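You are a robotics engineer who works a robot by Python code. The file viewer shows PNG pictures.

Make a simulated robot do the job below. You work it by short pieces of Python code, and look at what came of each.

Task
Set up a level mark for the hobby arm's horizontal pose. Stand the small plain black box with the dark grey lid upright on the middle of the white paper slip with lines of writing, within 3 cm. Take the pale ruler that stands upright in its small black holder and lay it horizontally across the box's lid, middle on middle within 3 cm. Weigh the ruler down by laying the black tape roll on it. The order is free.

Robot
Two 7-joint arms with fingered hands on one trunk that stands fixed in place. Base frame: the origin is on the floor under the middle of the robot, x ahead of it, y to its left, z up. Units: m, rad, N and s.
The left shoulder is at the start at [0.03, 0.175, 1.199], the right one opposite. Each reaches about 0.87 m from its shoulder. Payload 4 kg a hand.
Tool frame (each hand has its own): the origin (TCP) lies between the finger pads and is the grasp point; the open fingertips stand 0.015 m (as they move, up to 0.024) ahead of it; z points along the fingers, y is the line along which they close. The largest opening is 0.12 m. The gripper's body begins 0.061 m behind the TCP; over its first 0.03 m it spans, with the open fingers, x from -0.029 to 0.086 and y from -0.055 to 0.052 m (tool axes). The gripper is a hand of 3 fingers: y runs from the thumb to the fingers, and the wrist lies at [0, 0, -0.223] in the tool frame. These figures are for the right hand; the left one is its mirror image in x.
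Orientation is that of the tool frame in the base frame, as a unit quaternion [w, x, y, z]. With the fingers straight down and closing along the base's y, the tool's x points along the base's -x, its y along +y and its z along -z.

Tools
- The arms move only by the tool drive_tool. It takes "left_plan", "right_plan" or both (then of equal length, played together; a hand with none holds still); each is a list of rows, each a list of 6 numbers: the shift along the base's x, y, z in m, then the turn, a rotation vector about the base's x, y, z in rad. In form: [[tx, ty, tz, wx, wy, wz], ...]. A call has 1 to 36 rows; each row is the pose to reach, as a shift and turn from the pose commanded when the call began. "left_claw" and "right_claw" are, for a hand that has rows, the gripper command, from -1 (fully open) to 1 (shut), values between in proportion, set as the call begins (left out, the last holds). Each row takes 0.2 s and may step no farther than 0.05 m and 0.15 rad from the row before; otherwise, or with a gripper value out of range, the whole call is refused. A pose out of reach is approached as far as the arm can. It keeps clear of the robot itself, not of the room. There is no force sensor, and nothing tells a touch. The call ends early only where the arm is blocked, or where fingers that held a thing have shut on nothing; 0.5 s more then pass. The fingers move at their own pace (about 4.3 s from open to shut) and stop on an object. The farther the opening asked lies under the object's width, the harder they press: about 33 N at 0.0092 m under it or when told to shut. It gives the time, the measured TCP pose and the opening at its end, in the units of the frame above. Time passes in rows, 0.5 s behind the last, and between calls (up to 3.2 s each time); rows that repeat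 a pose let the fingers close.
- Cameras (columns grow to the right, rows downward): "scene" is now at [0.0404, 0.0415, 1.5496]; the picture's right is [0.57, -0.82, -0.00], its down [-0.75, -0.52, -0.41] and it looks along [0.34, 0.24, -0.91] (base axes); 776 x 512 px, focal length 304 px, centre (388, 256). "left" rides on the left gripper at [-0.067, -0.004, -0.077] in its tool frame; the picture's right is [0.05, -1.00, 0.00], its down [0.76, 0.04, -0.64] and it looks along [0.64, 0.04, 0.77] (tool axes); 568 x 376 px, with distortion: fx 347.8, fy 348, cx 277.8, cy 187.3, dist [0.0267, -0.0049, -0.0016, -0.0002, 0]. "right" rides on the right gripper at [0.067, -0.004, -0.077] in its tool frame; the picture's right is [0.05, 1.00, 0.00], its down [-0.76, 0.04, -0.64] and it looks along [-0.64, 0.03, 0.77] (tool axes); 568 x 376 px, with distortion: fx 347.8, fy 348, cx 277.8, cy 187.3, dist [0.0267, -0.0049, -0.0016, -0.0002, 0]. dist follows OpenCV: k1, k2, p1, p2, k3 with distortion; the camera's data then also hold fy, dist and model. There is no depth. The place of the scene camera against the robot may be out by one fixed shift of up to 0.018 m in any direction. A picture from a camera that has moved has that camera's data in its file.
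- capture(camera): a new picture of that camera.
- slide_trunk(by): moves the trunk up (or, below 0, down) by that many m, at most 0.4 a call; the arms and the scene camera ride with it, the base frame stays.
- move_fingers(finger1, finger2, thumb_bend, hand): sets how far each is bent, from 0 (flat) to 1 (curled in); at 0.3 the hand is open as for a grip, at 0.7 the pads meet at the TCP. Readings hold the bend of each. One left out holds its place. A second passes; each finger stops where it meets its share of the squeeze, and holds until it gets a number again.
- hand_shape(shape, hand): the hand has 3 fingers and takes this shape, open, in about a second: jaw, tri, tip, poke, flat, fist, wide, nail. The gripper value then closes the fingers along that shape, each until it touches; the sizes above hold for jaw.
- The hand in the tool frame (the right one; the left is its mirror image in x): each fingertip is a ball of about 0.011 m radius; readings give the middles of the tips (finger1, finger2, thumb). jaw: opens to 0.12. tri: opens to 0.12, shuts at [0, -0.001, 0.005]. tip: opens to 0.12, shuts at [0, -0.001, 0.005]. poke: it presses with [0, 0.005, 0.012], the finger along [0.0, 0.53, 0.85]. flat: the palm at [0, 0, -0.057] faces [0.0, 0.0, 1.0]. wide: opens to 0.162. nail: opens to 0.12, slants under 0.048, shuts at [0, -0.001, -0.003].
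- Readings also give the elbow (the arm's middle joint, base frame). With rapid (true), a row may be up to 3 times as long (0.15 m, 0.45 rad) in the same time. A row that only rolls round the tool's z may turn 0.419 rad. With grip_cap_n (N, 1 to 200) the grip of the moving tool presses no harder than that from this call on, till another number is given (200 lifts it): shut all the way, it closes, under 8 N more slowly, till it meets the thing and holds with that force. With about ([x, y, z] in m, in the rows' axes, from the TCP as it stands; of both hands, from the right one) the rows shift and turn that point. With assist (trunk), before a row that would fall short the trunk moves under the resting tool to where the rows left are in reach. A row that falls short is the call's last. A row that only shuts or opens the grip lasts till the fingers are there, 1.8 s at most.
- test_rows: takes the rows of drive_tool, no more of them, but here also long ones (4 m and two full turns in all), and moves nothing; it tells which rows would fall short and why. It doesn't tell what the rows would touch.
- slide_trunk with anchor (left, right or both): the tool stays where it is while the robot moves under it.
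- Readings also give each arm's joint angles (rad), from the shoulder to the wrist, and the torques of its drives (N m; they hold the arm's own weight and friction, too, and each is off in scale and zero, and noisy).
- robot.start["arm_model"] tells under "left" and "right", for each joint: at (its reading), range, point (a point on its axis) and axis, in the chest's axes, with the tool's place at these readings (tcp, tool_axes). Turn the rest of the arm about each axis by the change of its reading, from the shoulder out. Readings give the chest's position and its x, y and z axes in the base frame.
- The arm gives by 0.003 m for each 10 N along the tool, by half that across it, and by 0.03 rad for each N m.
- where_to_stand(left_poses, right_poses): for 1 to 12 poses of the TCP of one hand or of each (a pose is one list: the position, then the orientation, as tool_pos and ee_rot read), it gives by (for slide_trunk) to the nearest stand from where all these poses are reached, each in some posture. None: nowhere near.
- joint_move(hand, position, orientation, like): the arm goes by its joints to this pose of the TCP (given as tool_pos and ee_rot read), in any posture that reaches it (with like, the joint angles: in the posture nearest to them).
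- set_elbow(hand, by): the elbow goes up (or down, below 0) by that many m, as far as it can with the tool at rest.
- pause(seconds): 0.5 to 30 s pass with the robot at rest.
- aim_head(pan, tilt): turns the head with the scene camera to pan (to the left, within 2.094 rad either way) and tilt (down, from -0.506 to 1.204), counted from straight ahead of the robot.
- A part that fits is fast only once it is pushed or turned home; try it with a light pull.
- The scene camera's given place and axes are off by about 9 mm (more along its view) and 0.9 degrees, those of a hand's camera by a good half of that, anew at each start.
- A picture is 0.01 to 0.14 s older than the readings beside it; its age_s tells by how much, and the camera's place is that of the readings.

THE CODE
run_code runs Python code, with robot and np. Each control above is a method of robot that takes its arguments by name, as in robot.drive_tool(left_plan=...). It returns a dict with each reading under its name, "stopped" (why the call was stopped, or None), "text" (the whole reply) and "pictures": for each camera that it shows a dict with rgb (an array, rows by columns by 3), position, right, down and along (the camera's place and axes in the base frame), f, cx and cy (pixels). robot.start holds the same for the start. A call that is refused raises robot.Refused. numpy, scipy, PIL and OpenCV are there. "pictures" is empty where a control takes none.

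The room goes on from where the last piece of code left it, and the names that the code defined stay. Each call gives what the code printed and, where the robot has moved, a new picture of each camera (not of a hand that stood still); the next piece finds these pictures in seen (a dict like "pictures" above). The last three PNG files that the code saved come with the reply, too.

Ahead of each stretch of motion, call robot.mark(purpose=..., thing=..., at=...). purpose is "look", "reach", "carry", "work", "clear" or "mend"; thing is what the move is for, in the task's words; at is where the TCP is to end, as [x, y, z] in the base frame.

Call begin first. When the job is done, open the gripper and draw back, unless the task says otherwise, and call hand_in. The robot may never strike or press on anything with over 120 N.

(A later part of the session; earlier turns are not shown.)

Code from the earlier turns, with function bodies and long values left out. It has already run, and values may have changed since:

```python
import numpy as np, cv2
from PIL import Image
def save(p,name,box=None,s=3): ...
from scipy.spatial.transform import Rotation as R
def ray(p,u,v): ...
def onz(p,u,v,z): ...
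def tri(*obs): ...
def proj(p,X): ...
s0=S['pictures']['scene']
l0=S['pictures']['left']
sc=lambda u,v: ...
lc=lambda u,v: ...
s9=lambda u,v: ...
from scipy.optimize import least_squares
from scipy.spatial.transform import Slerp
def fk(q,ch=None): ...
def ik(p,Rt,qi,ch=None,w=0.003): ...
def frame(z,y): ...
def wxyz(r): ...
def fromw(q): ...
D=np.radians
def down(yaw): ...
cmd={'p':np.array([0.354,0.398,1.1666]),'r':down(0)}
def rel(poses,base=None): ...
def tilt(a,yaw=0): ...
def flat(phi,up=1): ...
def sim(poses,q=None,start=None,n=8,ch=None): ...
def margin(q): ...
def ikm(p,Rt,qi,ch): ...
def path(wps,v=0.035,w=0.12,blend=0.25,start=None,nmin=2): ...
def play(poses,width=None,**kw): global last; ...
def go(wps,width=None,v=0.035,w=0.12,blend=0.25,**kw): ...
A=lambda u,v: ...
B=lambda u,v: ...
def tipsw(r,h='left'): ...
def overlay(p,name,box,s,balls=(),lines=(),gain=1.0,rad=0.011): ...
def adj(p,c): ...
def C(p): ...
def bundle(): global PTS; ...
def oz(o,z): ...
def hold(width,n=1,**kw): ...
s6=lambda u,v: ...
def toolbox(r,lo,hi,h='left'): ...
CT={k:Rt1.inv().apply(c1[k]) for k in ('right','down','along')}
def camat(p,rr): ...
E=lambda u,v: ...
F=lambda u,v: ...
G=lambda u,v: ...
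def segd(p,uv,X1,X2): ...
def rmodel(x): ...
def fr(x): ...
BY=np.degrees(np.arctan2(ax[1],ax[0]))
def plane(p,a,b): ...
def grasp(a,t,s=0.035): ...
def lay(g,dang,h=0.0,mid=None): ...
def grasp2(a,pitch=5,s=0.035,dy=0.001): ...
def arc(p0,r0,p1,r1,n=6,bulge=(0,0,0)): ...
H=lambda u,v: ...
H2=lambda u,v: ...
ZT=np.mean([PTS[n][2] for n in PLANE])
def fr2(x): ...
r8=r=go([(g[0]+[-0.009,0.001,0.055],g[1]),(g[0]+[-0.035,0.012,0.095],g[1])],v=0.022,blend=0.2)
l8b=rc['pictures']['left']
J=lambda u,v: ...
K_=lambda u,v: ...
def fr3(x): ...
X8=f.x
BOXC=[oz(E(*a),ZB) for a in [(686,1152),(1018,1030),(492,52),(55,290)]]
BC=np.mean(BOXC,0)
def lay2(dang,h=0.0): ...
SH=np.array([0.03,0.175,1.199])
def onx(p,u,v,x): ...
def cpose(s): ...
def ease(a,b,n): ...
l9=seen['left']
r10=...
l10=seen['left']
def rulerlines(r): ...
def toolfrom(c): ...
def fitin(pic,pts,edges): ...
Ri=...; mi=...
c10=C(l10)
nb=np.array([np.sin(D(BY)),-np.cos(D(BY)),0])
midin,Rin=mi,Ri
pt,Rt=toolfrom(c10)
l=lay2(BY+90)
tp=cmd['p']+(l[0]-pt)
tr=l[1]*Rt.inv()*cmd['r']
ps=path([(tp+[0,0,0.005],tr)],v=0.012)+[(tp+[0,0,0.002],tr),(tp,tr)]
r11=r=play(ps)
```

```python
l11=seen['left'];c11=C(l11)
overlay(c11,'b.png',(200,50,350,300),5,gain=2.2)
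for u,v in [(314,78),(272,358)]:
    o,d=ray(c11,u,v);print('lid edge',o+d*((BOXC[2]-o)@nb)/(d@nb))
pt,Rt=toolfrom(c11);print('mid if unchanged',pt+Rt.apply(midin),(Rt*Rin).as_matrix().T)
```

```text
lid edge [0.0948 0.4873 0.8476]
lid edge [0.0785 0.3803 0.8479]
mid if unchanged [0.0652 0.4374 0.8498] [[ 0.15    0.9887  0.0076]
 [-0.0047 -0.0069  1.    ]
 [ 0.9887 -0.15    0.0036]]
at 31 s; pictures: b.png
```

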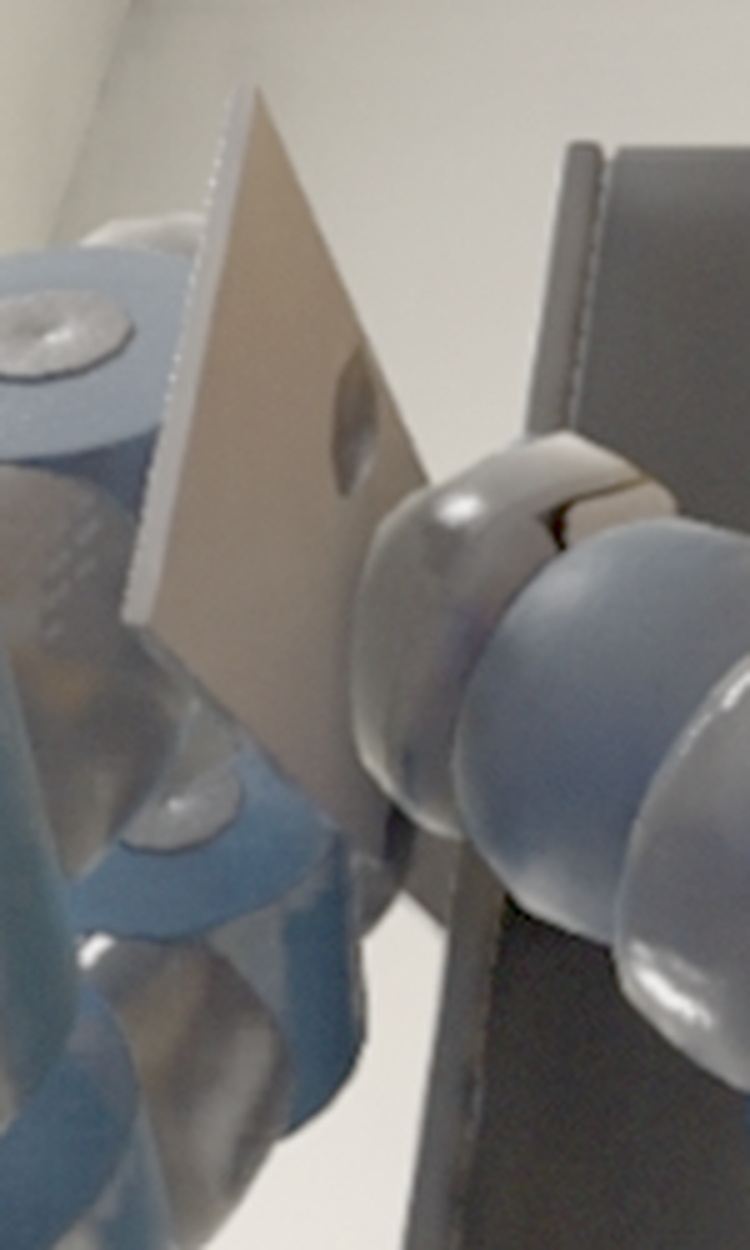

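```python
robot.mark(purpose='clear',thing='pale ruler',at=[0.19,0.40,0.89])
r12=r=hold(0.032)
print(r['left_fingertips'],tipsw(r))
```

```text
rows 1 stopped None t 32.6 pos [0.1167, 0.4243, 0.8502] cmd [0.1164 0.4256 0.8502] roterr [ 0.0031 -0.0012 -0.0003] w 0.0323 q [0.375, 1.723, -0.332, 1.871, 1.778, -1.735, 0.522] chest [0.0003, -0.0001, 1.1985]
[[-0.015, 0.0259, 0.0046], [0.0143, 0.0264, 0.0054], [-0.0001, -0.0281, 0.0034]] [[0.1325 0.4291 0.8756]
 [0.1054 0.4182 0.8779]
 [0.1115 0.433  0.8238]]
at 33 s; pictures: scene, left
```

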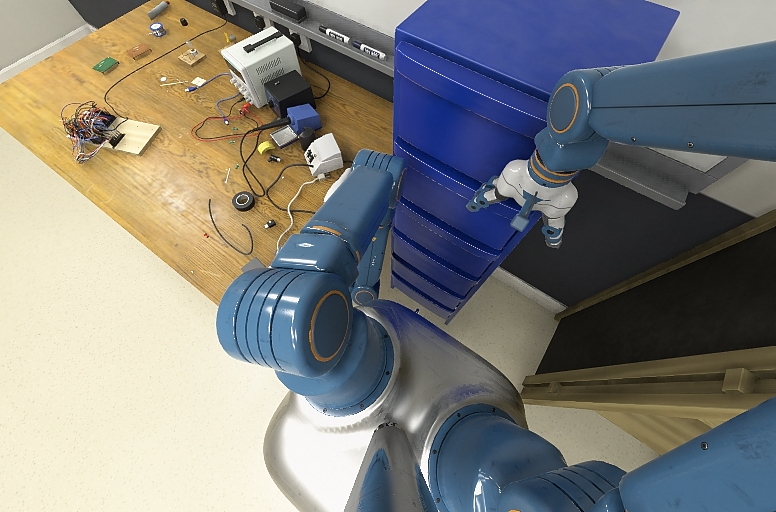

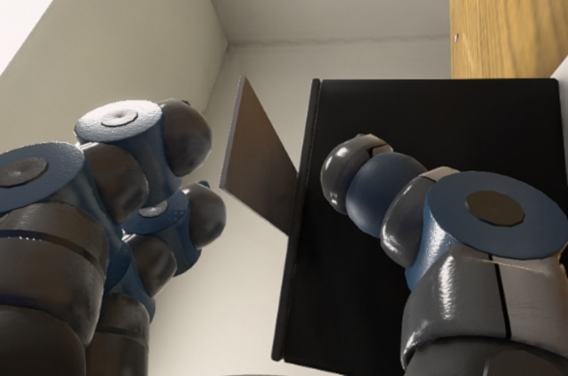

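```python
l12=seen['left'];s12=seen['scene']
overlay(l9,'a.png',(300,92,370,172),12,gain=1.8)
overlay(l0,'b.png',(35,60,110,130),12,gain=1.5)
overlay(s12,'c.png',(222,182,266,222),20,gain=1.5)
```

```text
at 33 s; pictures: a.png, b.png, c.png
```

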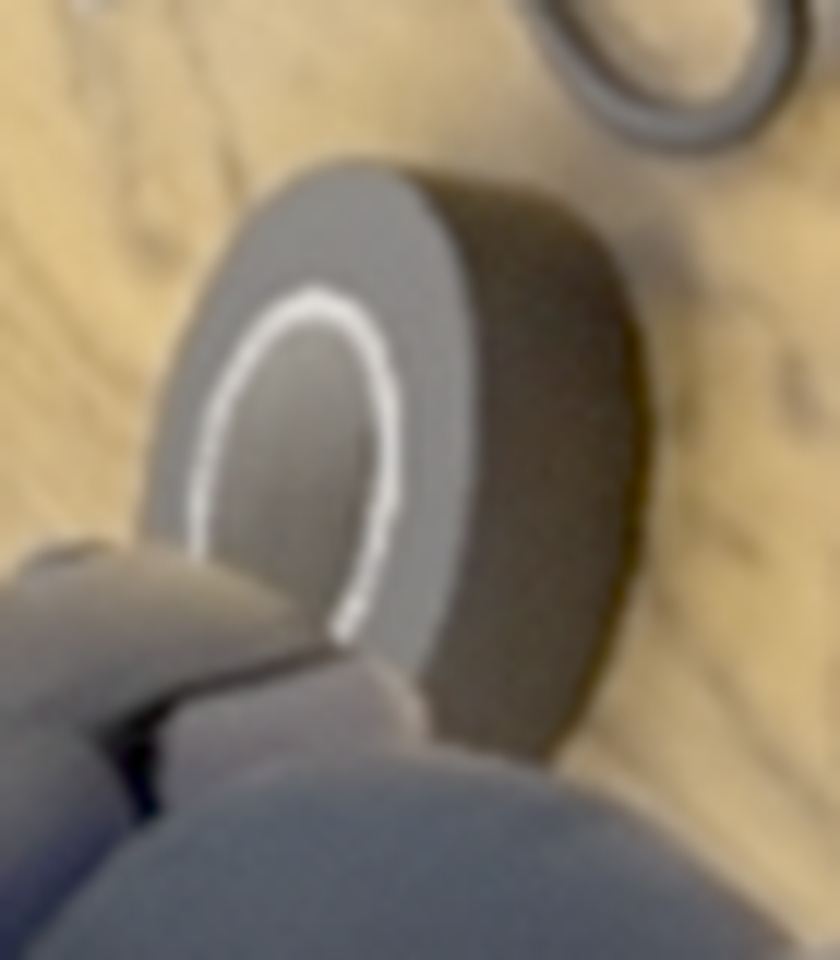

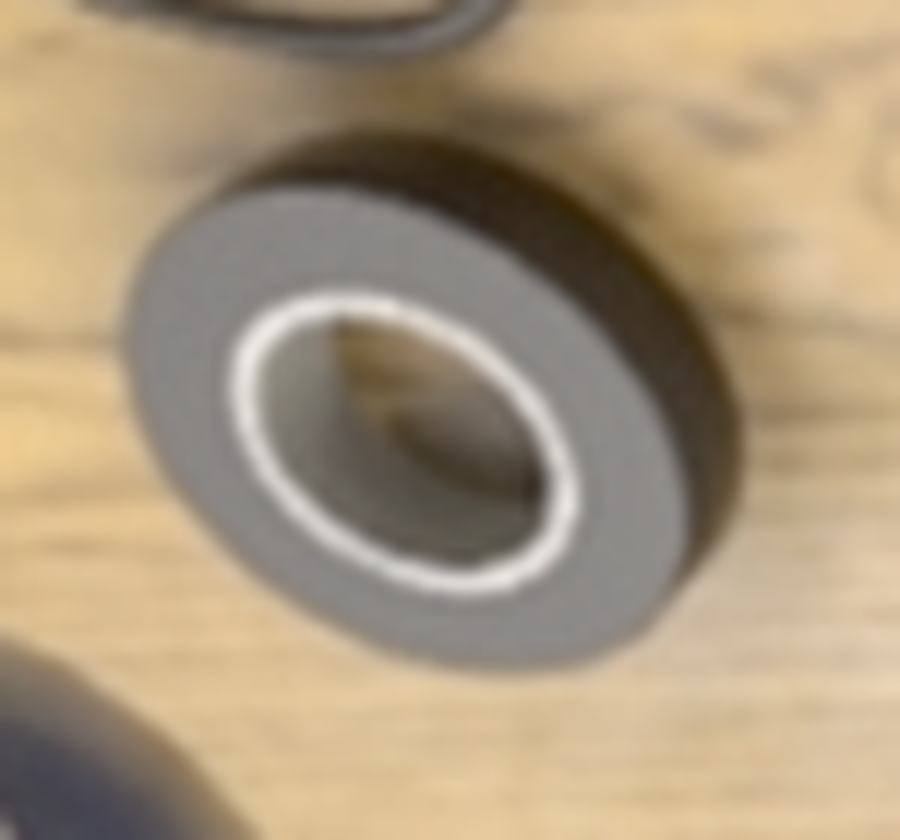

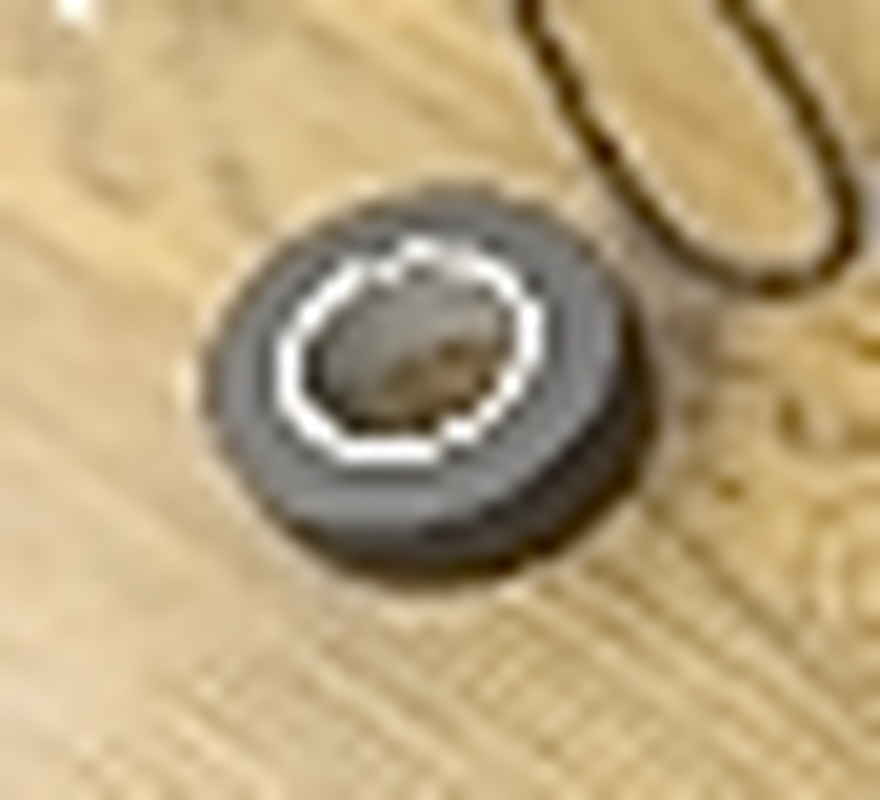

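```python
T9=lambda u,v:(l9,300+u/12-.5,92+v/12-.5);T0=lambda u,v:(l0,35+u/12-.5,60+v/12-.5);TS=lambda u,v:(s12,222+u/20-.5,182+v/20-.5)
topo=[T9(*a) for a in [(360,160),(481,400),(450,600),(145,480),(215,255)]]+[T0(*a) for a in [(122,345),(320,183),(560,290),(689,505),(500,675),(250,570)]]+[TS(*a) for a in [(203,380),(450,182),(620,325),(380,535)]]
topi=[T9(*a) for a in [(315,298),(391,450),(198,520),(345,630)]]+[T0(*a) for a in [(243,390),(355,303),(567,495),(460,583)]]+[TS(*a) for a in [(290,370),(530,335),(385,452),(430,252)]]
bot=[T9(*a) for a in [(655,430),(630,620),(615,265)]]+[T0(*a) for a in [(400,133),(620,228),(745,450)]]
def ft(x):
    return [np.linalg.norm(oz(o,x[2])[:2]-x[:2])-x[3] for o in topo]+[np.linalg.norm(oz(o,x[2])[:2]-x[:2])-x[4] for o in topi]+[np.linalg.norm(oz(o,x[5])[:2]-x[:2])-x[3] for o in bot]
f=least_squares(ft,[0.214,0.702,0.78,0.03,0.017,0.761]);TX=f.x;print(TX,(f.fun*1000).round(1))
print('ruler end',[onx(C(l12),u,v,x) for (u,v),x in [((221.5,186),0.145),((244,76),0.149)]])
p0,R0=cmd['p'].copy(),cmd['r'];Rd=down(-8.65);sl=Slerp([0,1],R.concatenate([R0,Rd]));print((Rd*R0.inv()).magnitude())
wp=[(p0+[0.02,-0.045,0.002],R0),(np.array([0.185,0.39,0.89]),sl(0.1)),(np.array([0.225,0.48,0.915]),sl(0.4)),(np.array([TX[0],TX[1],0.875]),Rd)]
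ps=path(wp,v=0.025,w=0.125,blend=0.17)
for p,rr in ps:
    w=p+rr.apply([0,0,-.223]);print(p,'thumb',p+rr.apply([0,-0.028,0.003]),'thumb open',p+rr.apply([0,-0.055,0.003]),'wrist',w,np.linalg.norm(w-SH).round(3))
print(robot.test_rows(left_plan=rel(ps))['text'])
q=sim(ps[::2],r12['left_joint angles'],n=2)
```

```text
[0.2122 0.7013 0.7798 0.0308 0.0177 0.7616] [-0.5  0.9  0.6 -1.5 -0.1 -0.9  0.   0.3  0.8  0.2 -0.5  0.6  2.2 -0.4
 -0.5  0.1 -0.3 -0.3  0.1 -0.5 -1.1  0.3  1.   0.9 -0.6 -1.9  2.5  0.3
  0.7 -0.6 -1.3 -0.5  0.2]
ruler end [array([0.145 , 0.4097, 0.8503]), array([0.149 , 0.4354, 0.8505])]
1.857653049090327
[0.1214 0.4144 0.8506] thumb [0.1162 0.4227 0.8242] thumb open [0.1123 0.428  0.7981] wrist [0.2041 0.2143 0.7973] 0.44
[0.1303 0.3969 0.8523] thumb [0.1252 0.405  0.8258] thumb open [0.1213 0.4103 0.7996] wrist [0.2129 0.1965 0.7998] 0.44
[0.1442 0.3857 0.8592] thumb [0.1392 0.3931 0.8325] thumb open [0.1355 0.3975 0.8061] wrist [0.2259 0.1833 0.8133] 0.433
[0.162  0.3855 0.8721] thumb [0.1573 0.3913 0.8449] thumb open [0.1539 0.3943 0.8183] wrist [0.2416 0.1799 0.8392] 0.417
[0.179  0.3924 0.8851] thumb [0.1748 0.3961 0.8575] thumb open [0.1717 0.3969 0.8307] wrist [0.2558 0.1836 0.8698] 0.399
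[0.1917 0.4062 0.8941] thumb [0.1879 0.4071 0.8662] thumb open [0.1852 0.4052 0.8394] wrist [0.2645 0.1955 0.9012] 0.38
[0.2008 0.4255 0.8999] thumb [0.1975 0.4232 0.872 ] thumb open [0.1951 0.4183 0.8455] wrist [0.2685 0.2156 0.933 ] 0.36
[0.2096 0.4453 0.9054] thumb [0.2067 0.4398 0.8779] thumb open [0.2047 0.4318 0.8522] wrist [0.2718 0.2394 0.9644] 0.343
[0.218  0.4652 0.9105] thumb [0.2154 0.4565 0.8838] thumb open [0.2137 0.4456 0.8592] wrist [0.2743 0.2665 0.9947] 0.331
[0.2228 0.4867 0.9122] thumb [0.2205 0.4749 0.8867] thumb open [0.2189 0.4612 0.8635] wrist [0.2731 0.2982 1.0203] 0.326
[0.2233 0.5099 0.9096] thumb [0.2211 0.4954 0.8856] thumb open [0.2195 0.479  0.8642] wrist [0.2673 0.3345 1.0401] 0.327
[0.2219 0.534  0.9052] thumb [0.2197 0.5168 0.8831] thumb open [0.2182 0.498  0.8637] wrist [0.2597 0.3743 1.0562] 0.336
[0.2205 0.5581 0.9009] thumb [0.2183 0.5384 0.8809] thumb open [0.2166 0.5176 0.8638] wrist [0.252  0.4165 1.0702] 0.352
[0.2191 0.5821 0.8965] thumb [0.2168 0.5603 0.8789] thumb open [0.2149 0.5376 0.8644] wrist [0.2446 0.4608 1.0819] 0.376
[0.2177 0.6062 0.8922] thumb [0.2152 0.5825 0.8772] thumb open [0.213  0.5583 0.8654] wrist [0.2373 0.507  1.091 ] 0.406
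[0.2163 0.6303 0.8878] thumb [0.2135 0.605  0.8757] thumb open [0.2109 0.5797 0.8668] wrist [0.2303 0.5548 1.0972] 0.441
[0.215  0.6543 0.8835] thumb [0.2117 0.6279 0.8744] thumb open [0.2087 0.6017 0.8684] wrist [0.2237 0.6037 1.1005] 0.481
[0.2136 0.6784 0.8791] thumb [0.2099 0.6511 0.8731] thumb open [0.2063 0.6245 0.8702] wrist [0.2176 0.6535 1.1007] 0.523
[0.2127 0.694  0.8763] thumb [0.2086 0.6665 0.8724] thumb open [0.2047 0.6397 0.8714] wrist [0.2139 0.6862 1.0992] 0.552
[0.2122 0.7013 0.875 ] thumb [0.208  0.6736 0.872 ] thumb open [0.204  0.6469 0.872 ] wrist [0.2122 0.7013 1.098 ] 0.566
every row is in reach
left fingertips at the last pose, as now bent (base frame): [[0.23, 0.724, 0.87], [0.2, 0.729, 0.87], [0.207, 0.673, 0.872]]
[0.1214 0.4144 0.8506] q [ 0.36  1.73 -0.31  1.87  1.8  -1.75  0.52] err 0.0000 elbow [0.33  0.262 1.076] wrist [0.204 0.215 0.797]
[0.1442 0.3857 0.8592] q [ 0.3   1.69 -0.23  1.9   1.84 -1.78  0.5 ] err 0.0000 elbow [0.34  0.247 1.093] wrist [0.226 0.184 0.813]
[0.179  0.3924 0.8851] q [ 0.26  1.51 -0.19  2.03  1.75 -1.72  0.41] err 0.0000 elbow [0.353 0.256 1.154] wrist [0.256 0.184 0.87 ]
[0.2008 0.4255 0.8999] q [ 0.28  1.28 -0.19  2.18  1.55 -1.58  0.29] err 0.0000 elbow [0.345 0.288 1.224] wrist [0.268 0.216 0.933]
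[0.218  0.4652 0.9105] q [ 0.35  1.03 -0.23  2.29  1.32 -1.37  0.12] err 0.0000 elbow [0.313 0.327 1.295] wrist [0.274 0.267 0.994]
[0.2233 0.5099 0.9096] q [ 0.46  0.81 -0.27  2.3   1.11 -1.09 -0.07] err 0.0000 elbow [0.264 0.364 1.348] wrist [0.267 0.335 1.04 ]
[0.2205 0.5581 0.9009] q [ 0.61  0.67 -0.33  2.21  0.99 -0.72 -0.29] err 0.0000 elbow [0.216 0.391 1.376] wrist [0.252 0.417 1.07 ]
[0.2177 0.6062 0.8922] q [ 0.63  0.65 -0.5   2.    1.18 -0.24 -0.66] err 0.0001 elbow [0.204 0.399 1.378] wrist [0.237 0.507 1.09 ]
[0.215  0.6543 0.8835] q [ 1.31  0.67  0.22  1.68  2.14 -0.46 -2.  ] err 0.0003 elbow [0.098 0.467 1.348] wrist [0.224 0.604 1.1  ]
[0.2127 0.694  0.8763] q [ 1.51  0.85  0.49  1.31  2.42 -0.79 -2.5 ] err 0.0000 elbow [0.064 0.495 1.29 ] wrist [0.214 0.686 1.099]
at 33 s; pictures: scene
```

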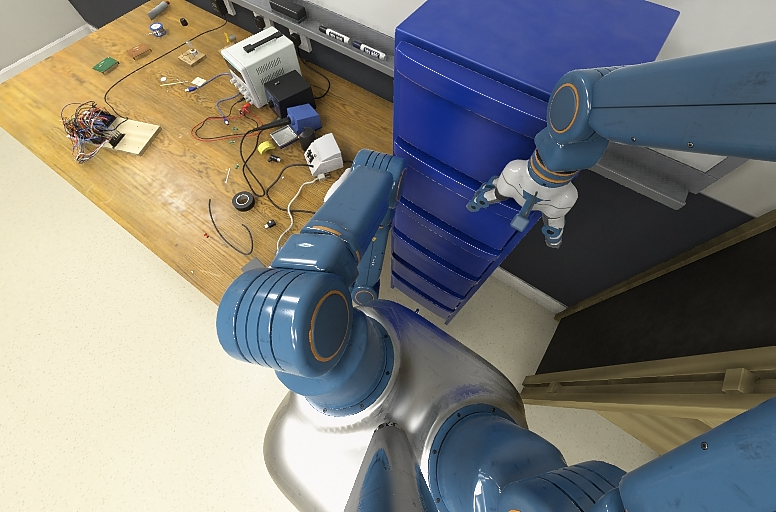

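```python
RM=np.array([0.065,0.4355,0.8503]);RR=frame([0.9887,-0.15,0],[0,0,1])
def drul(X):
    v=np.abs(RR.inv().apply(X-RM))-[0.013,0.001,0.083];return np.linalg.norm(np.maximum(v,0))
wp=[(p0+[0.017,-0.05,0.002],R0),(np.array([0.16,0.378,0.905]),sl(0.15)),(np.array([0.195,0.47,0.93]),sl(0.45)),(np.array([TX[0]+0.005,TX[1],0.865]),Rd)]
ps=path(wp,v=0.025,w=0.125,blend=0.17)
for i,(p,rr) in enumerate(ps):
    op=min(0.095,0.032+0.04*(0.2*(i+1)+0.25));w=p+rr.apply([0,0,-.223])
    tips=[p+rr.apply(v) for v in ([0,-op/2-0.012,0.003],[0.015,op/2+0.01,0.005],[-0.015,op/2+0.01,0.005],[0,-0.037-op/3,-0.026])]
    print(p,'clear',[round(drul(t)-0.012,3) for t in tips],'knuckle z %.3f'%(tips[3][2]-0.013),'wrist',w,np.linalg.norm(w-SH).round(3))
rest=[([TX[0],TX[1],0.78],Rd),([TX[0],TX[1],0.86],Rd),([0.064,0.436,0.90],Rd),([0.064,0.436,0.87],Rd)]
print(robot.test_rows(left_plan=rel(ps+rest))['text'])
q=sim(ps[:10],r12['left_joint angles'],n=1)
```

```text
[0.1203 0.4142 0.8506] clear [np.float64(0.022), np.float64(0.025), np.float64(0.022), np.float64(0.046)] knuckle z 0.779 wrist [0.203  0.2141 0.7973] 0.439
[0.127  0.3954 0.8519] clear [np.float64(0.025), np.float64(0.037), np.float64(0.029), np.float64(0.053)] knuckle z 0.778 wrist [0.2096 0.1951 0.7991] 0.439
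[0.1358 0.3811 0.8601] clear [np.float64(0.027), np.float64(0.054), np.float64(0.046), np.float64(0.056)] knuckle z 0.784 wrist [0.2172 0.1783 0.8158] 0.427
[0.1459 0.3767 0.877 ] clear [np.float64(0.022), np.float64(0.072), np.float64(0.067), np.float64(0.052)] knuckle z 0.800 wrist [0.2244 0.1696 0.8512] 0.399
[0.1562 0.3808 0.8958] clear [np.float64(0.017), np.float64(0.089), np.float64(0.088), np.float64(0.048)] knuckle z 0.819 wrist [0.2305 0.1706 0.8945] 0.365
[0.1651 0.3928 0.9079] clear [np.float64(0.015), np.float64(0.101), np.float64(0.103), np.float64(0.044)] knuckle z 0.832 wrist [0.2347 0.1823 0.9319] 0.337
[0.1728 0.4117 0.9142] clear [np.float64(0.013), np.float64(0.108), np.float64(0.11), np.float64(0.038)] knuckle z 0.841 wrist [0.2371 0.204  0.9637] 0.315
[0.1804 0.4316 0.9196] clear [np.float64(0.02), np.float64(0.113), np.float64(0.118), np.float64(0.036)] knuckle z 0.851 wrist [0.239  0.2298 0.9942] 0.298
[0.1879 0.4515 0.9248] clear [np.float64(0.029), np.float64(0.123), np.float64(0.129), np.float64(0.041)] knuckle z 0.863 wrist [0.2406 0.2586 1.0235] 0.287
[0.1937 0.4724 0.9264] clear [np.float64(0.036), np.float64(0.133), np.float64(0.14), np.float64(0.047)] knuckle z 0.871 wrist [0.2406 0.2907 1.0468] 0.284
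[0.1974 0.4947 0.9231] clear [np.float64(0.044), np.float64(0.143), np.float64(0.151), np.float64(0.049)] knuckle z 0.874 wrist [0.2388 0.3255 1.0624] 0.291
[0.1996 0.5177 0.9166] clear [np.float64(0.054), np.float64(0.155), np.float64(0.163), np.float64(0.052)] knuckle z 0.874 wrist [0.2357 0.3625 1.0726] 0.306
[0.2018 0.5408 0.9101] clear [np.float64(0.068), np.float64(0.171), np.float64(0.179), np.float64(0.06)] knuckle z 0.874 wrist [0.2327 0.4012 1.0812] 0.326
[0.204  0.5639 0.9036] clear [np.float64(0.084), np.float64(0.189), np.float64(0.196), np.float64(0.074)] knuckle z 0.875 wrist [0.2298 0.4414 1.0882] 0.351
[0.2063 0.587  0.8971] clear [np.float64(0.102), np.float64(0.209), np.float64(0.215), np.float64(0.09)] knuckle z 0.875 wrist [0.227  0.4829 1.0932] 0.381
[0.2085 0.6101 0.8906] clear [np.float64(0.121), np.float64(0.23), np.float64(0.236), np.float64(0.109)] knuckle z 0.876 wrist [0.2245 0.5256 1.0964] 0.414
[0.2107 0.6332 0.8841] clear [np.float64(0.14), np.float64(0.252), np.float64(0.257), np.float64(0.13)] knuckle z 0.877 wrist [0.2222 0.5692 1.0975] 0.45
[0.2129 0.6562 0.8777] clear [np.float64(0.161), np.float64(0.274), np.float64(0.278), np.float64(0.152)] knuckle z 0.877 wrist [0.2202 0.6135 1.0964] 0.489
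[0.2151 0.6793 0.8712] clear [np.float64(0.182), np.float64(0.297), np.float64(0.3), np.float64(0.175)] knuckle z 0.878 wrist [0.2185 0.6584 1.0932] 0.53
[0.2166 0.6943 0.8669] clear [np.float64(0.196), np.float64(0.312), np.float64(0.314), np.float64(0.19)] knuckle z 0.878 wrist [0.2176 0.6877 1.0898] 0.557
[0.2172 0.7013 0.865 ] clear [np.float64(0.203), np.float64(0.318), np.float64(0.321), np.float64(0.198)] knuckle z 0.878 wrist [0.2172 0.7013 1.088 ] 0.569
every row is in reach
left fingertips at the last pose, as now bent (base frame): [[0.082, 0.459, 0.865], [0.052, 0.464, 0.865], [0.059, 0.408, 0.867]]
[0.1203 0.4142 0.8506] q [ 0.36  1.73 -0.31  1.87  1.8  -1.75  0.52] err 0.0000 elbow [0.329 0.262 1.075] wrist [0.203 0.214 0.797]
[0.127  0.3954 0.8519] q [ 0.33  1.73 -0.27  1.87  1.84 -1.77  0.52] err 0.0000 elbow [0.333 0.252 1.077] wrist [0.209 0.196 0.799]
[0.1358 0.3811 0.8601] q [ 0.3   1.7  -0.22  1.92  1.84 -1.77  0.53] err 0.0000 elbow [0.34  0.246 1.091] wrist [0.217 0.179 0.816]
[0.1459 0.3767 0.877 ] q [ 0.27  1.6  -0.18  2.03  1.81 -1.74  0.52] err 0.0000 elbow [0.349 0.248 1.123] wrist [0.224 0.17  0.851]
[0.1562 0.3808 0.8958] q [ 0.25  1.48 -0.15  2.17  1.74 -1.69  0.5 ] err 0.0000 elbow [0.353 0.258 1.165] wrist [0.23  0.171 0.894]
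[0.1651 0.3928 0.9079] q [ 0.26  1.35 -0.15  2.27  1.64 -1.63  0.45] err 0.0000 elbow [0.351 0.273 1.204] wrist [0.235 0.183 0.932]
[0.1728 0.4117 0.9142] q [ 0.29  1.22 -0.16  2.35  1.51 -1.55  0.39] err 0.0000 elbow [0.341 0.294 1.241] wrist [0.237 0.204 0.963]
[0.1804 0.4316 0.9196] q [ 0.32  1.09 -0.19  2.41  1.38 -1.46  0.3 ] err 0.0000 elbow [0.324 0.315 1.279] wrist [0.239 0.23  0.994]
[0.1879 0.4515 0.9248] q [ 0.36  0.95 -0.22  2.45  1.25 -1.35  0.19] err 0.0000 elbow [0.3   0.335 1.317] wrist [0.24  0.259 1.023]
[0.1937 0.4724 0.9264] q [ 0.41  0.82 -0.25  2.46  1.14 -1.22  0.08] err 0.0000 elbow [0.273 0.352 1.348] wrist [0.241 0.291 1.046]
at 33 s; pictures: scene
```

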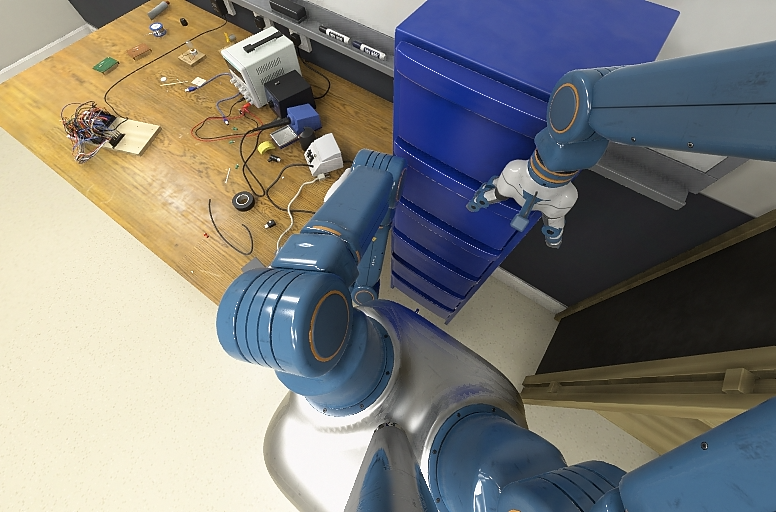

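```python
wp=[(p0+[0.017,-0.05,0.002],R0),(np.array([0.165,0.378,0.905]),sl(0.15)),(np.array([0.19,0.44,0.93]),sl(0.37))]
robot.mark(purpose='clear',thing='pale ruler',at=[0.19,0.44,0.93])
r13=r=go(wp,v=0.025,w=0.125,blend=0.17)
l13=r['pictures'].get('left') or robot.capture(camera='left')['pictures']['left']
Image.fromarray(l13['rgb']).save('a.png')
if not r['stopped']:
    ps=path([(np.array([TX[0]+0.005,TX[1],0.85]),Rd)],v=0.03,w=0.12)
    t=robot.test_rows(left_plan=rel(ps+rest));print(t['text'])
    if t['text'].startswith('every'):
        robot.mark(purpose='reach',thing='black tape roll',at=[float(TX[0]),float(TX[1]),0.779])
        r14=r=play(ps,0.09)
```

```text
rows 10 stopped None t 35.1 pos [0.1897, 0.4397, 0.9308] cmd [0.19 0.44 0.93] roterr [-0.0019 -0.0005  0.0003] w 0.0313 q [0.267, 0.983, -0.255, 2.452, 1.326, -1.333, 0.232] chest [0.0004, -0.0001, 1.1993]
every row is in reach
left fingertips at the last pose, as now bent (base frame): [[0.082, 0.46, 0.865], [0.052, 0.465, 0.865], [0.059, 0.408, 0.866]]
rows 12 stopped None t 38.0 pos [0.2159, 0.7003, 0.8498] cmd [0.2172 0.7013 0.85  ] roterr [-0.0038  0.0023 -0.0012] w 0.0903 q [0.799, 1.077, -0.908, 1.182, 0.867, 0.899, -0.281] chest [0.0002, -0.0, 1.1986]
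at 38 s; pictures: scene, left, a.png
```

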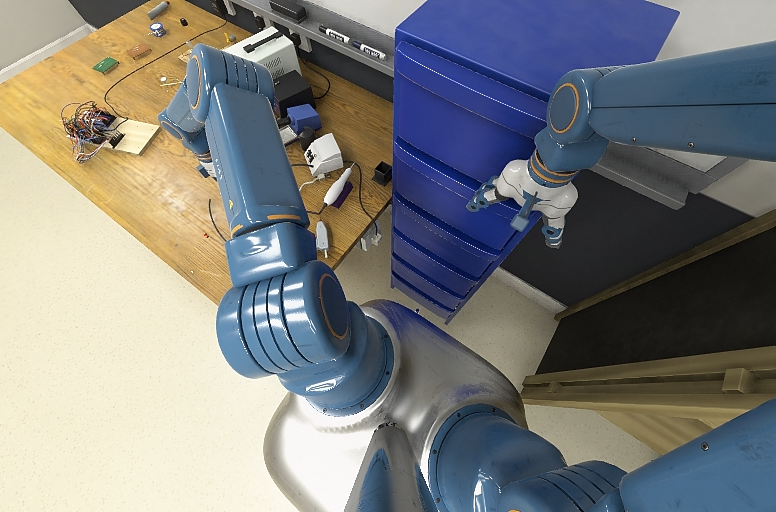

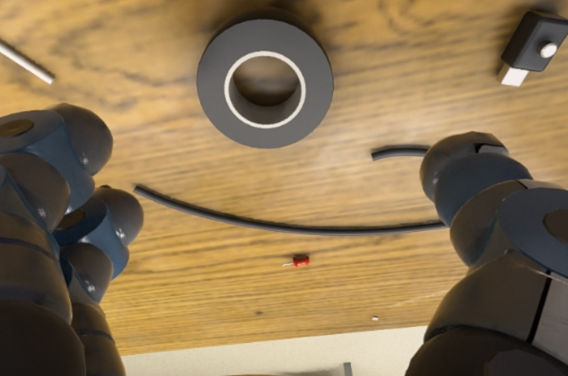

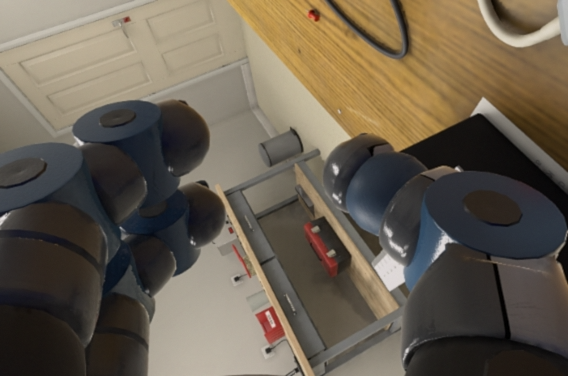

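```python
l14=seen['left']
def ring(pic,box,thr=190):
    a=pic['rgb'][box[1]:box[3],box[0]:box[2]].astype(int);mk=(a.min(2)>thr)&(a.max(2)-a.min(2)<35)
    v,u=np.nonzero(mk);return [(pic,x+box[0],y+box[1]) for x,y in zip(u,v)]
rg=ring(l14,(218,44,312,135));print(len(rg))
topi+=rg[::len(rg)//25];topo+=[(l14,*a) for a in [(196.5,82),(333.5,88),(266,148),(265,18.5)]]
f=least_squares(ft,TX);TX=f.x;print(TX,np.abs(f.fun).max())
def circ(P):
    P=np.array(P)[:,:2];s=np.linalg.lstsq(np.c_[2*P,np.ones(len(P))],(P**2).sum(1),rcond=None)[0];return s[:2],np.sqrt(s[2]+s[:2]@s[:2])
print(circ([oz(o,0.780) for o in rg]),circ([oz(o,0.780) for o in topo[-4:]]),toolfrom(C(l14))[0])
print('pin',tri((C(l14),301,260.5),(C(l0),*lc(266,428)[1:]),(C(l13),313,15)))
print('speck',tri((C(l14),375,318),(C(l0),*lc(384,526)[1:]),(C(l13),339,111),(C(l12),457,37)))
```

```text
723
[0.211  0.7042 0.7779 0.0311 0.0177 0.7593] 0.003108727609486831
(array([0.2115, 0.7048]), np.float64(0.017505906853216548)) (array([0.2117, 0.7044]), np.float64(0.03064799836530797)) [0.2137 0.7003 0.851 ]
pin (array([0.0672, 0.7098, 0.7639]), [0.0008, 0.0014, 0.001])
speck (array([-0.0328,  0.6574,  0.7599]), [0.0007, 0.0014, 0.0013, 0.0011])
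at 38 s; pictures: none, as the robot has not moved
```

```python
robot.mark(purpose='reach',thing='black tape roll',at=[0.2135,0.705,0.7785])
go([([0.2135,0.705,0.7785],Rd)],v=0.022)
r15=r=hold(0.0,grip_cap_n=10)
print(r['left_fingertips'],tipsw(r),r['left_bend'])
```

```text
rows 5 stopped None t 39.4 pos [0.2125, 0.7032, 0.7778] cmd [0.2135 0.705  0.7785] roterr [-0.0018  0.0021 -0.0012] w 0.0903 q [0.899, 1.236, -0.841, 1.025, 0.894, 0.848, -0.253] chest [0.0003, -0.0, 1.1986]
rows 1 stopped None t 41.7 pos [0.2124, 0.7031, 0.7779] cmd [0.2135 0.705  0.7785] roterr [-0.0018  0.0021 -0.0012] w 0.0545 q [0.899, 1.236, -0.841, 1.026, 0.894, 0.846, -0.253] chest [0.0003, -0.0, 1.1985]
[[-0.0152, 0.0401, 0.0051], [0.0158, 0.038, 0.005], [0.0005, -0.0367, 0.0025]] [[0.2335 0.7404 0.7727]
 [0.2025 0.743  0.7728]
 [0.2063 0.6669 0.7755]] [0.51, 0.52, 0.53]
at 42 s; pictures: scene, left
```

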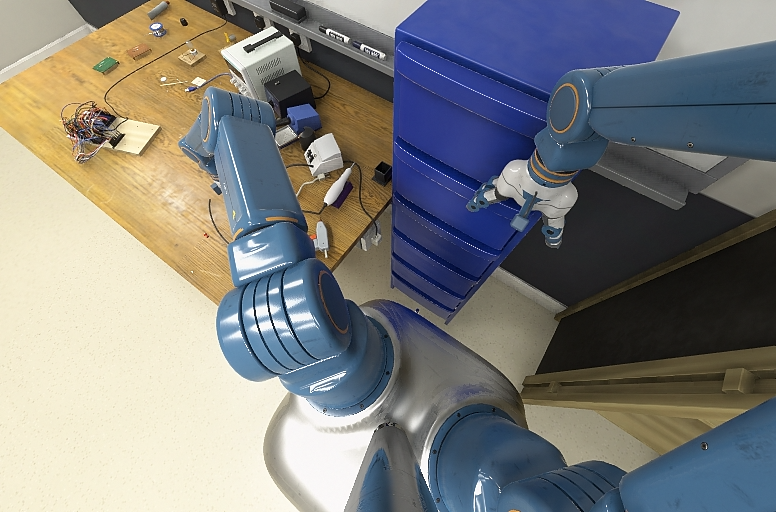

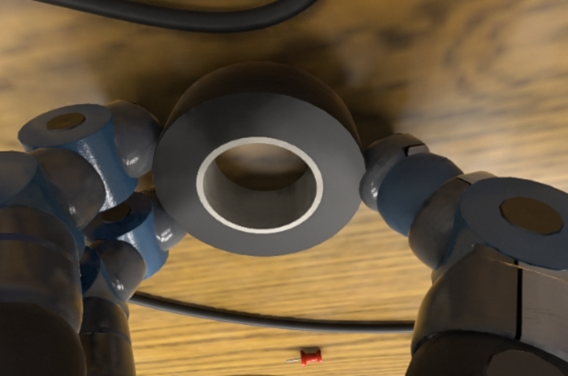

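```python
l15=seen['left']
ps=path([([0.2135,0.705,0.825],Rd),([0.15,0.59,0.91],Rd),([0.0645,0.435,0.91],Rd)],v=0.03,blend=0.22)
t=robot.test_rows(left_plan=rel(ps+[([0.0645,0.435,0.868],Rd)]));print(t['text'])
if t['text'].startswith('every'):
    robot.mark(purpose='carry',thing='black tape roll',at=[0.0645,0.435,0.868])
    r16=r=play(ps);print(r['left_fingertips'],r['left_bend'])
```

```text
every row is in reach
left fingertips at the last pose, as now bent (base frame): [[0.084, 0.472, 0.863], [0.053, 0.475, 0.863], [0.058, 0.398, 0.865]]
rows 15 stopped None t 45.4 pos [0.0634, 0.4337, 0.9111] cmd [0.0645 0.435  0.91  ] roterr [-0.0018  0.0021 -0.0012] w 0.0539 q [1.052, 0.335, -0.428, 2.506, 1.765, 0.089, -1.765] chest [0.0002, 0.0002, 1.2004]
[[-0.0154, 0.0391, 0.0045], [0.0158, 0.038, 0.005], [0.0005, -0.0367, 0.0025]] [0.51, 0.52, 0.53]
at 45 s; pictures: scene, left
```

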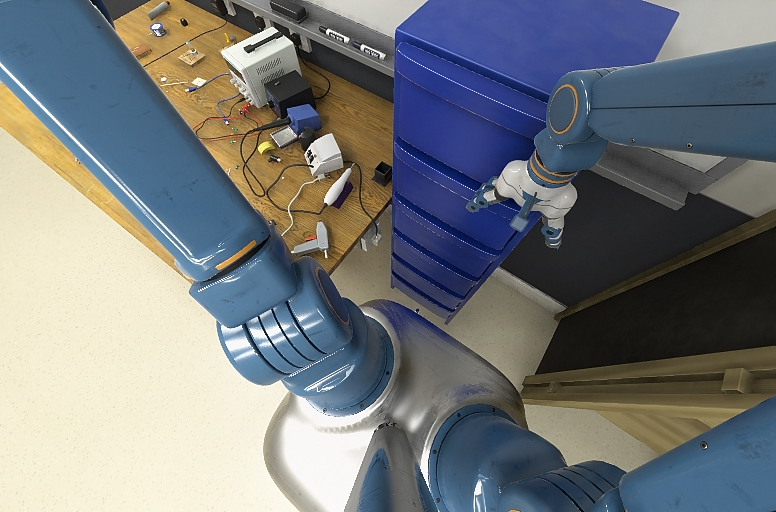

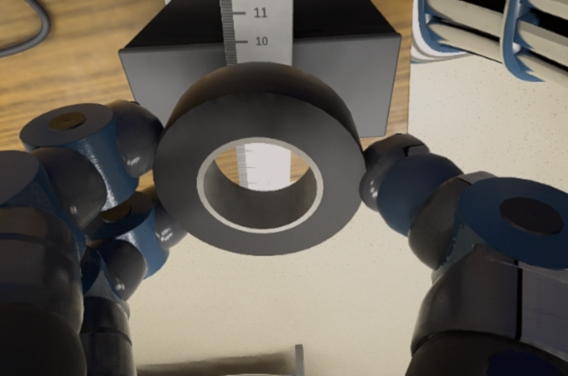

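```python
l16=seen['left'];c16=C(l16);pt,Rt=toolfrom(c16);print('tool',pt)
overlay(l16,'a.png',(100,0,430,270),4,gain=1.3)
p15,R15=toolfrom(C(l15))
rg=ring(l15,(190,130,330,240),130);rg2=[(l16,*a) for a in [(199.5,183),(320,188),(260,231),(220,219),(304,216),(215,157),(305,157)]]
for z in (0.778,0.78,0.782):
    c,rad=circ([oz(o,z) for o in rg]);print(z,c,rad,R15.inv().apply(np.r_[c,z]-p15))
for z in (0.911,0.913,0.915):
    c,rad=circ([oz(o,z) for o in rg2]);print(z,c,rad,Rt.inv().apply(np.r_[c,z]-pt))
print('lid',[oz((l16,*a),0.849) for a in [(118.5,50),(402,34),(385.5,135)]])
print('ruler',[oz((l16,*a),0.8505) for a in [(219,2),(293.5,2),(226,62),(292,62),(238,170),(291,170)]])
print('marks',[oz((l16,*a),0.8505) for a in [(240,13),(240,42)]])
```

```text
tool [0.062  0.433  0.9115]
0.778 [0.2106 0.7067] 0.017875969761595625 [0.0017 0.0035 0.0011]
0.78 [0.2122 0.7062] 0.01742457544054308 [-0.      0.0032 -0.001 ]
0.782 [0.2139 0.7057] 0.01697318111952616 [-0.0017  0.003  -0.003 ]
0.911 [0.0611 0.4365] 0.017573669239889917 [0.0014 0.0033 0.0005]
0.913 [0.0627 0.436 ] 0.017126493524358542 [-0.0003  0.0031 -0.0015]
0.915 [0.0644 0.4356] 0.016679317808816582 [-0.002   0.0028 -0.0035]
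lid [array([0.092 , 0.4889, 0.849 ]), array([0.0757, 0.3796, 0.849 ]), array([0.0314, 0.3859, 0.849 ])]
ruler [array([0.1007, 0.4446, 0.8505]), array([0.0954, 0.4184, 0.8505]), array([0.0797, 0.4485, 0.8505]), array([0.0744, 0.4227, 0.8505]), array([0.0266, 0.4587, 0.8505]), array([0.0212, 0.4327, 0.8505])]
marks [array([0.0958, 0.4382, 0.8505]), array([0.086 , 0.4409, 0.8505])]
at 45 s; pictures: a.png
```

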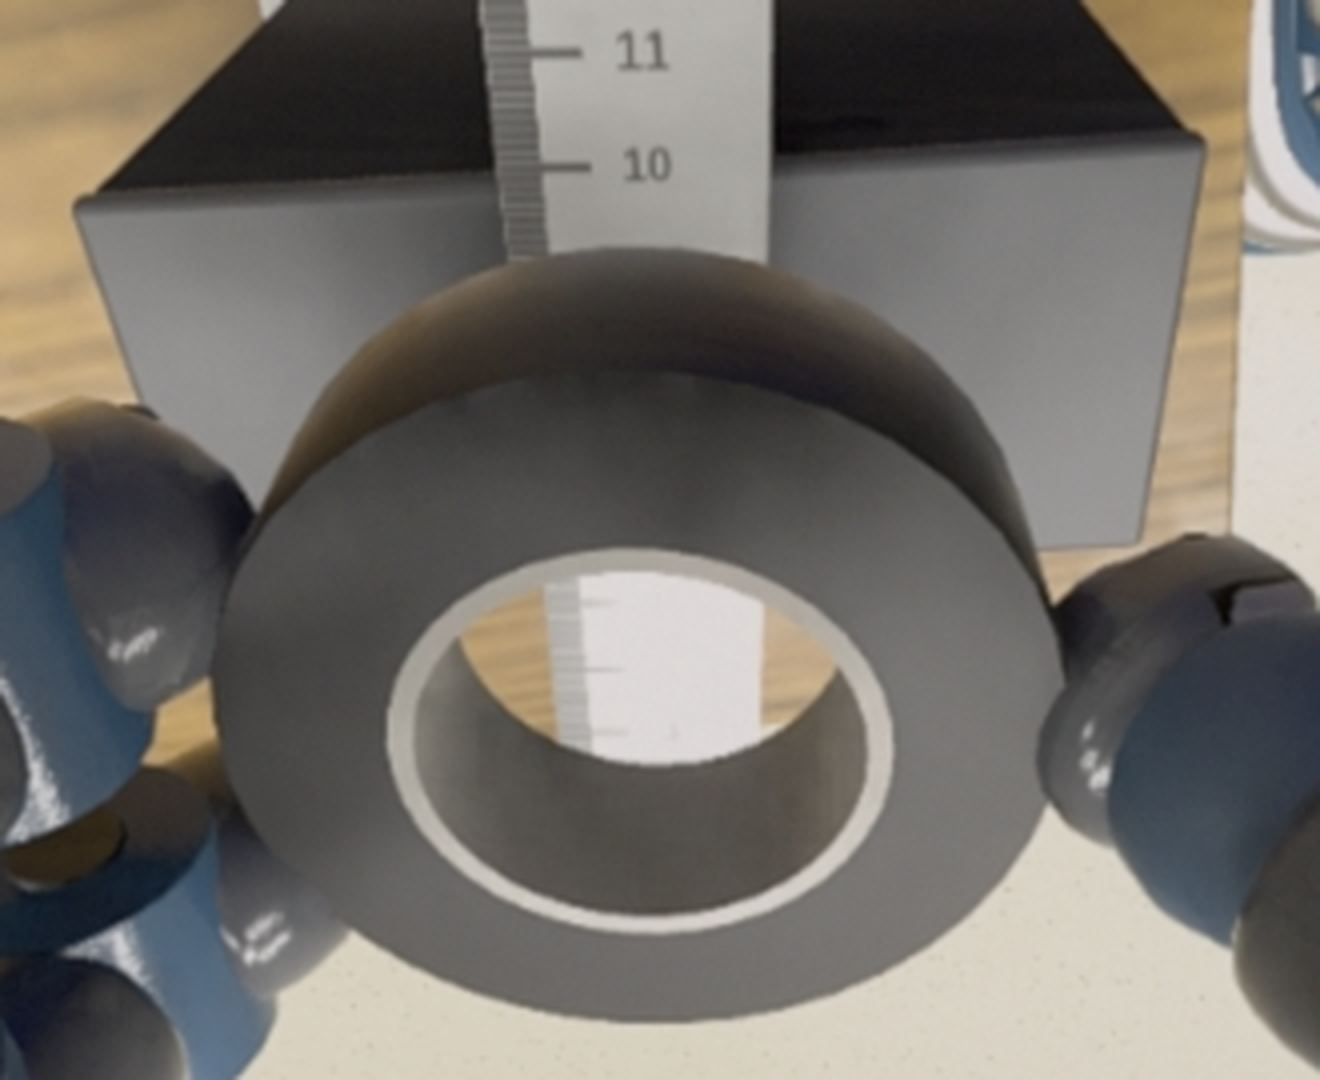

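```python
tp=np.array([0.0645,0.437,0.8672])
robot.mark(purpose='carry',thing='black tape roll',at=[float(v) for v in tp])
ps=path([(tp+[0,0,0.005],Rd)],v=0.016)+[(tp+[0,0,0.002],Rd),(tp,Rd)]
r17=r=play(ps);print(r['left_fingertips'],r['left_bend'],r['left_joint torques'],r16['left_joint torques'])
```

```text
rows 7 stopped None t 47.2 pos [0.0636, 0.4368, 0.8694] cmd [0.0645 0.437  0.8672] roterr [ 0.0002  0.002  -0.0012] w 0.0539 q [0.908, 0.555, -0.607, 2.452, 2.08, 0.276, -2.023] chest [0.0003, -0.0003, 1.2]
[[-0.0154, 0.0391, 0.0045], [0.0158, 0.038, 0.005], [0.0005, -0.0367, 0.0025]] [0.51, 0.52, 0.53] [-1.09, -8.81, -1.95, -1.06, 0.03, -0.22, 0.04] [-1.13, -8.58, -0.57, -1.82, 0.0, 0.18, 0.03]
at 47 s; pictures: scene, left
```

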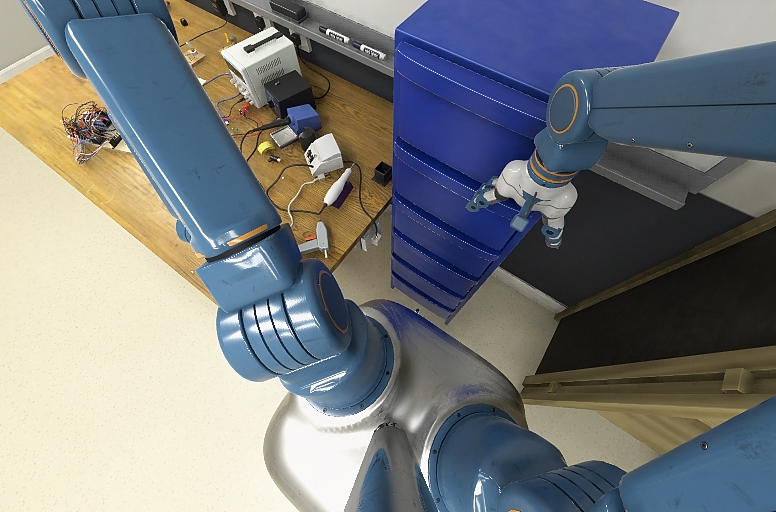

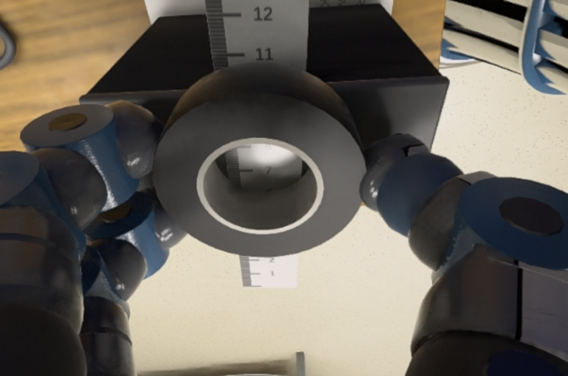

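```python
l17=seen['left'];c17=C(l17);pt,Rt=toolfrom(c17);print('tool',pt)
for z in (0.848,0.85,0.852,0.854):
    P=[oz((l17,*a),z) for a in [(238,15),(250,171),(259,274)]];Ld=[oz((l17,*a),z-0.0015) for a in [(79,98),(449,79)]]
    print(z,np.linalg.norm(P[0]-P[1]),np.linalg.norm(P[0]-P[2]),'lid len',np.linalg.norm(Ld[0]-Ld[1]))
zt=pt[2]+0.0012;a=oz((l17,260,92.5),zt);o,d=ray(c17,262,62);b=o+d*(a[0]-o[0])/d[0];print('tape top',a,'bottom',b)
print(circ([oz((l17,*o[1:]),zt) for o in rg2]),[oz((l17,*a),0.8505) for a in [(206,5),(309,5),(243,286),(297,288)]])
```

```text
tool [0.0626 0.4363 0.8681]
0.848 0.050704112006580086 0.11115860317935387 lid len 0.11134936495035623
0.85 0.049670369446062984 0.10889232980375038 lid len 0.10911339220561657
0.852 0.04863662688554587 0.10662605642814686 lid len 0.10687741946087691
0.854 0.04760288432502875 0.10435978305254336 lid len 0.10464144671613725
tape top [0.0927 0.4323 0.8693] bottom [0.0927 0.4326 0.85  ]
(array([0.0631, 0.4394]), np.float64(0.017184179566241534)) [array([0.1093, 0.4429, 0.8505]), array([0.1042, 0.4179, 0.8505]), array([-0.0085,  0.4656,  0.8505]), array([-0.0151,  0.4409,  0.8505])]
at 47 s; pictures: none, as the robot has not moved
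```

```python
ps=path([([0.0645,0.437,0.905],Rd),([0.14,0.44,0.945],Rd)],v=0.025,blend=0.15)
t=robot.test_rows(left_plan=rel(ps));print(t['text'])
if t['text'].startswith('every'):
    robot.mark(purpose='clear',thing='black tape roll',at=[0.14,0.44,0.945])
    hold(0.09)
    r18=r=play(ps)
```

```text
every row is in reach
left fingertips at the last pose, as now bent (base frame): [[0.16, 0.476, 0.94], [0.129, 0.48, 0.94], [0.133, 0.403, 0.942]]
rows 1 stopped None t 48.6 pos [0.0647, 0.4382, 0.8674] cmd [0.0645 0.437  0.8672] roterr [-0.0018  0.0021 -0.0012] w 0.0892 q [0.908, 0.559, -0.606, 2.45, 2.082, 0.278, -2.021] chest [0.0003, 0.0, 1.2]
rows 7 stopped None t 50.6 pos [0.1378, 0.4406, 0.9443] cmd [0.14  0.44  0.945] roterr [ 0.0002  0.002  -0.0012] w 0.0895 q [0.265, 0.379, -1.014, 2.442, 0.892, 0.244, -0.618] chest [-0.0003, 0.0007, 1.1993]
at 51 s; pictures: scene, left
```

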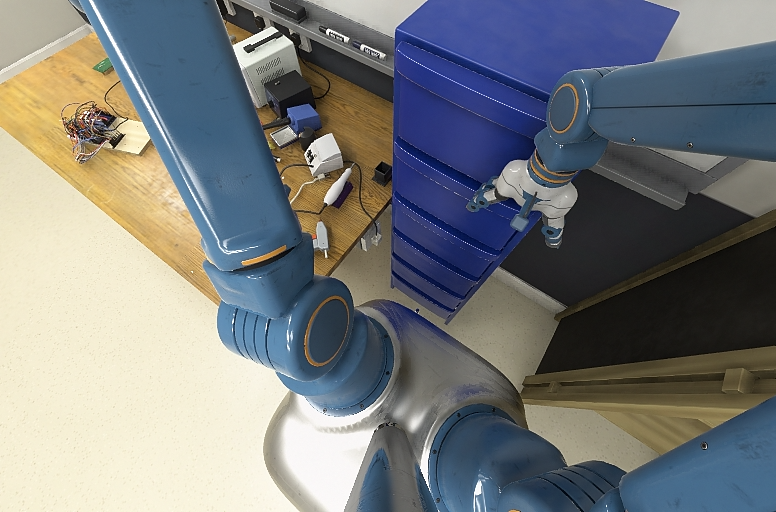

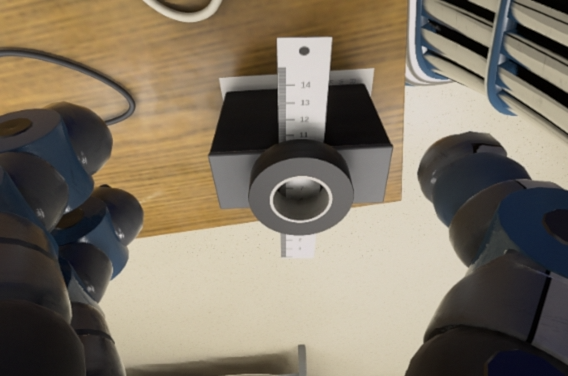

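```python
l18=robot.capture(camera='left')['pictures']['left']
lid=np.mean([oz((l18,*a),0.8487) for a in [(208.5,155),(393,146),(384,202),(220,208)]],0)
rul=np.mean([oz((l18,*a),0.850) for a in [(277,38),(332,38),(281,257),(314.5,257)]],0)
tap=circ([oz((l18,*a),0.869) for a in [(271.5,200),(331,200),(301,177),(301,221)]])[0]
sl_=[oz((l18,*a),ZT) for a in [(219,78),(374,68)]];print(sl_,PTS['s1'],PTS['s2'])
SL=np.mean([PTS[n] for n in ('s1','s2','s3','s4')],0)
print('slip',SL,'lid',lid,'ruler',rul,'tape',tap)
print('mm: box-slip',1000*np.linalg.norm((lid-SL)[:2]),'ruler-lid',1000*np.linalg.norm((rul-lid)[:2]),'tape-ruler',1000*np.linalg.norm(tap-rul[:2]))
save(l18,'a.png',(180,20,420,280),4)
a=np.hstack([s0['rgb'][90:290,230:410],seen['scene']['rgb'][90:290,230:410]]);Image.fromarray(a).resize((1440,800),Image.LANCZOS).save('b.png')
```

```text
[array([0.1037, 0.4905, 0.7611]), array([0.0877, 0.3725, 0.7611])] [0.1058 0.4911 0.761 ] [0.0889 0.3728 0.7612]
slip [0.0627 0.4366 0.7611] lid [0.0619 0.4373 0.8487] ruler [0.0672 0.4366 0.85  ] tape [0.0625 0.4377]
mm: box-slip 1.031126109641732 ruler-lid 5.3692496079952186 tape-ruler 4.784744120053208
at 51 s; pictures: a.png, b.png
```

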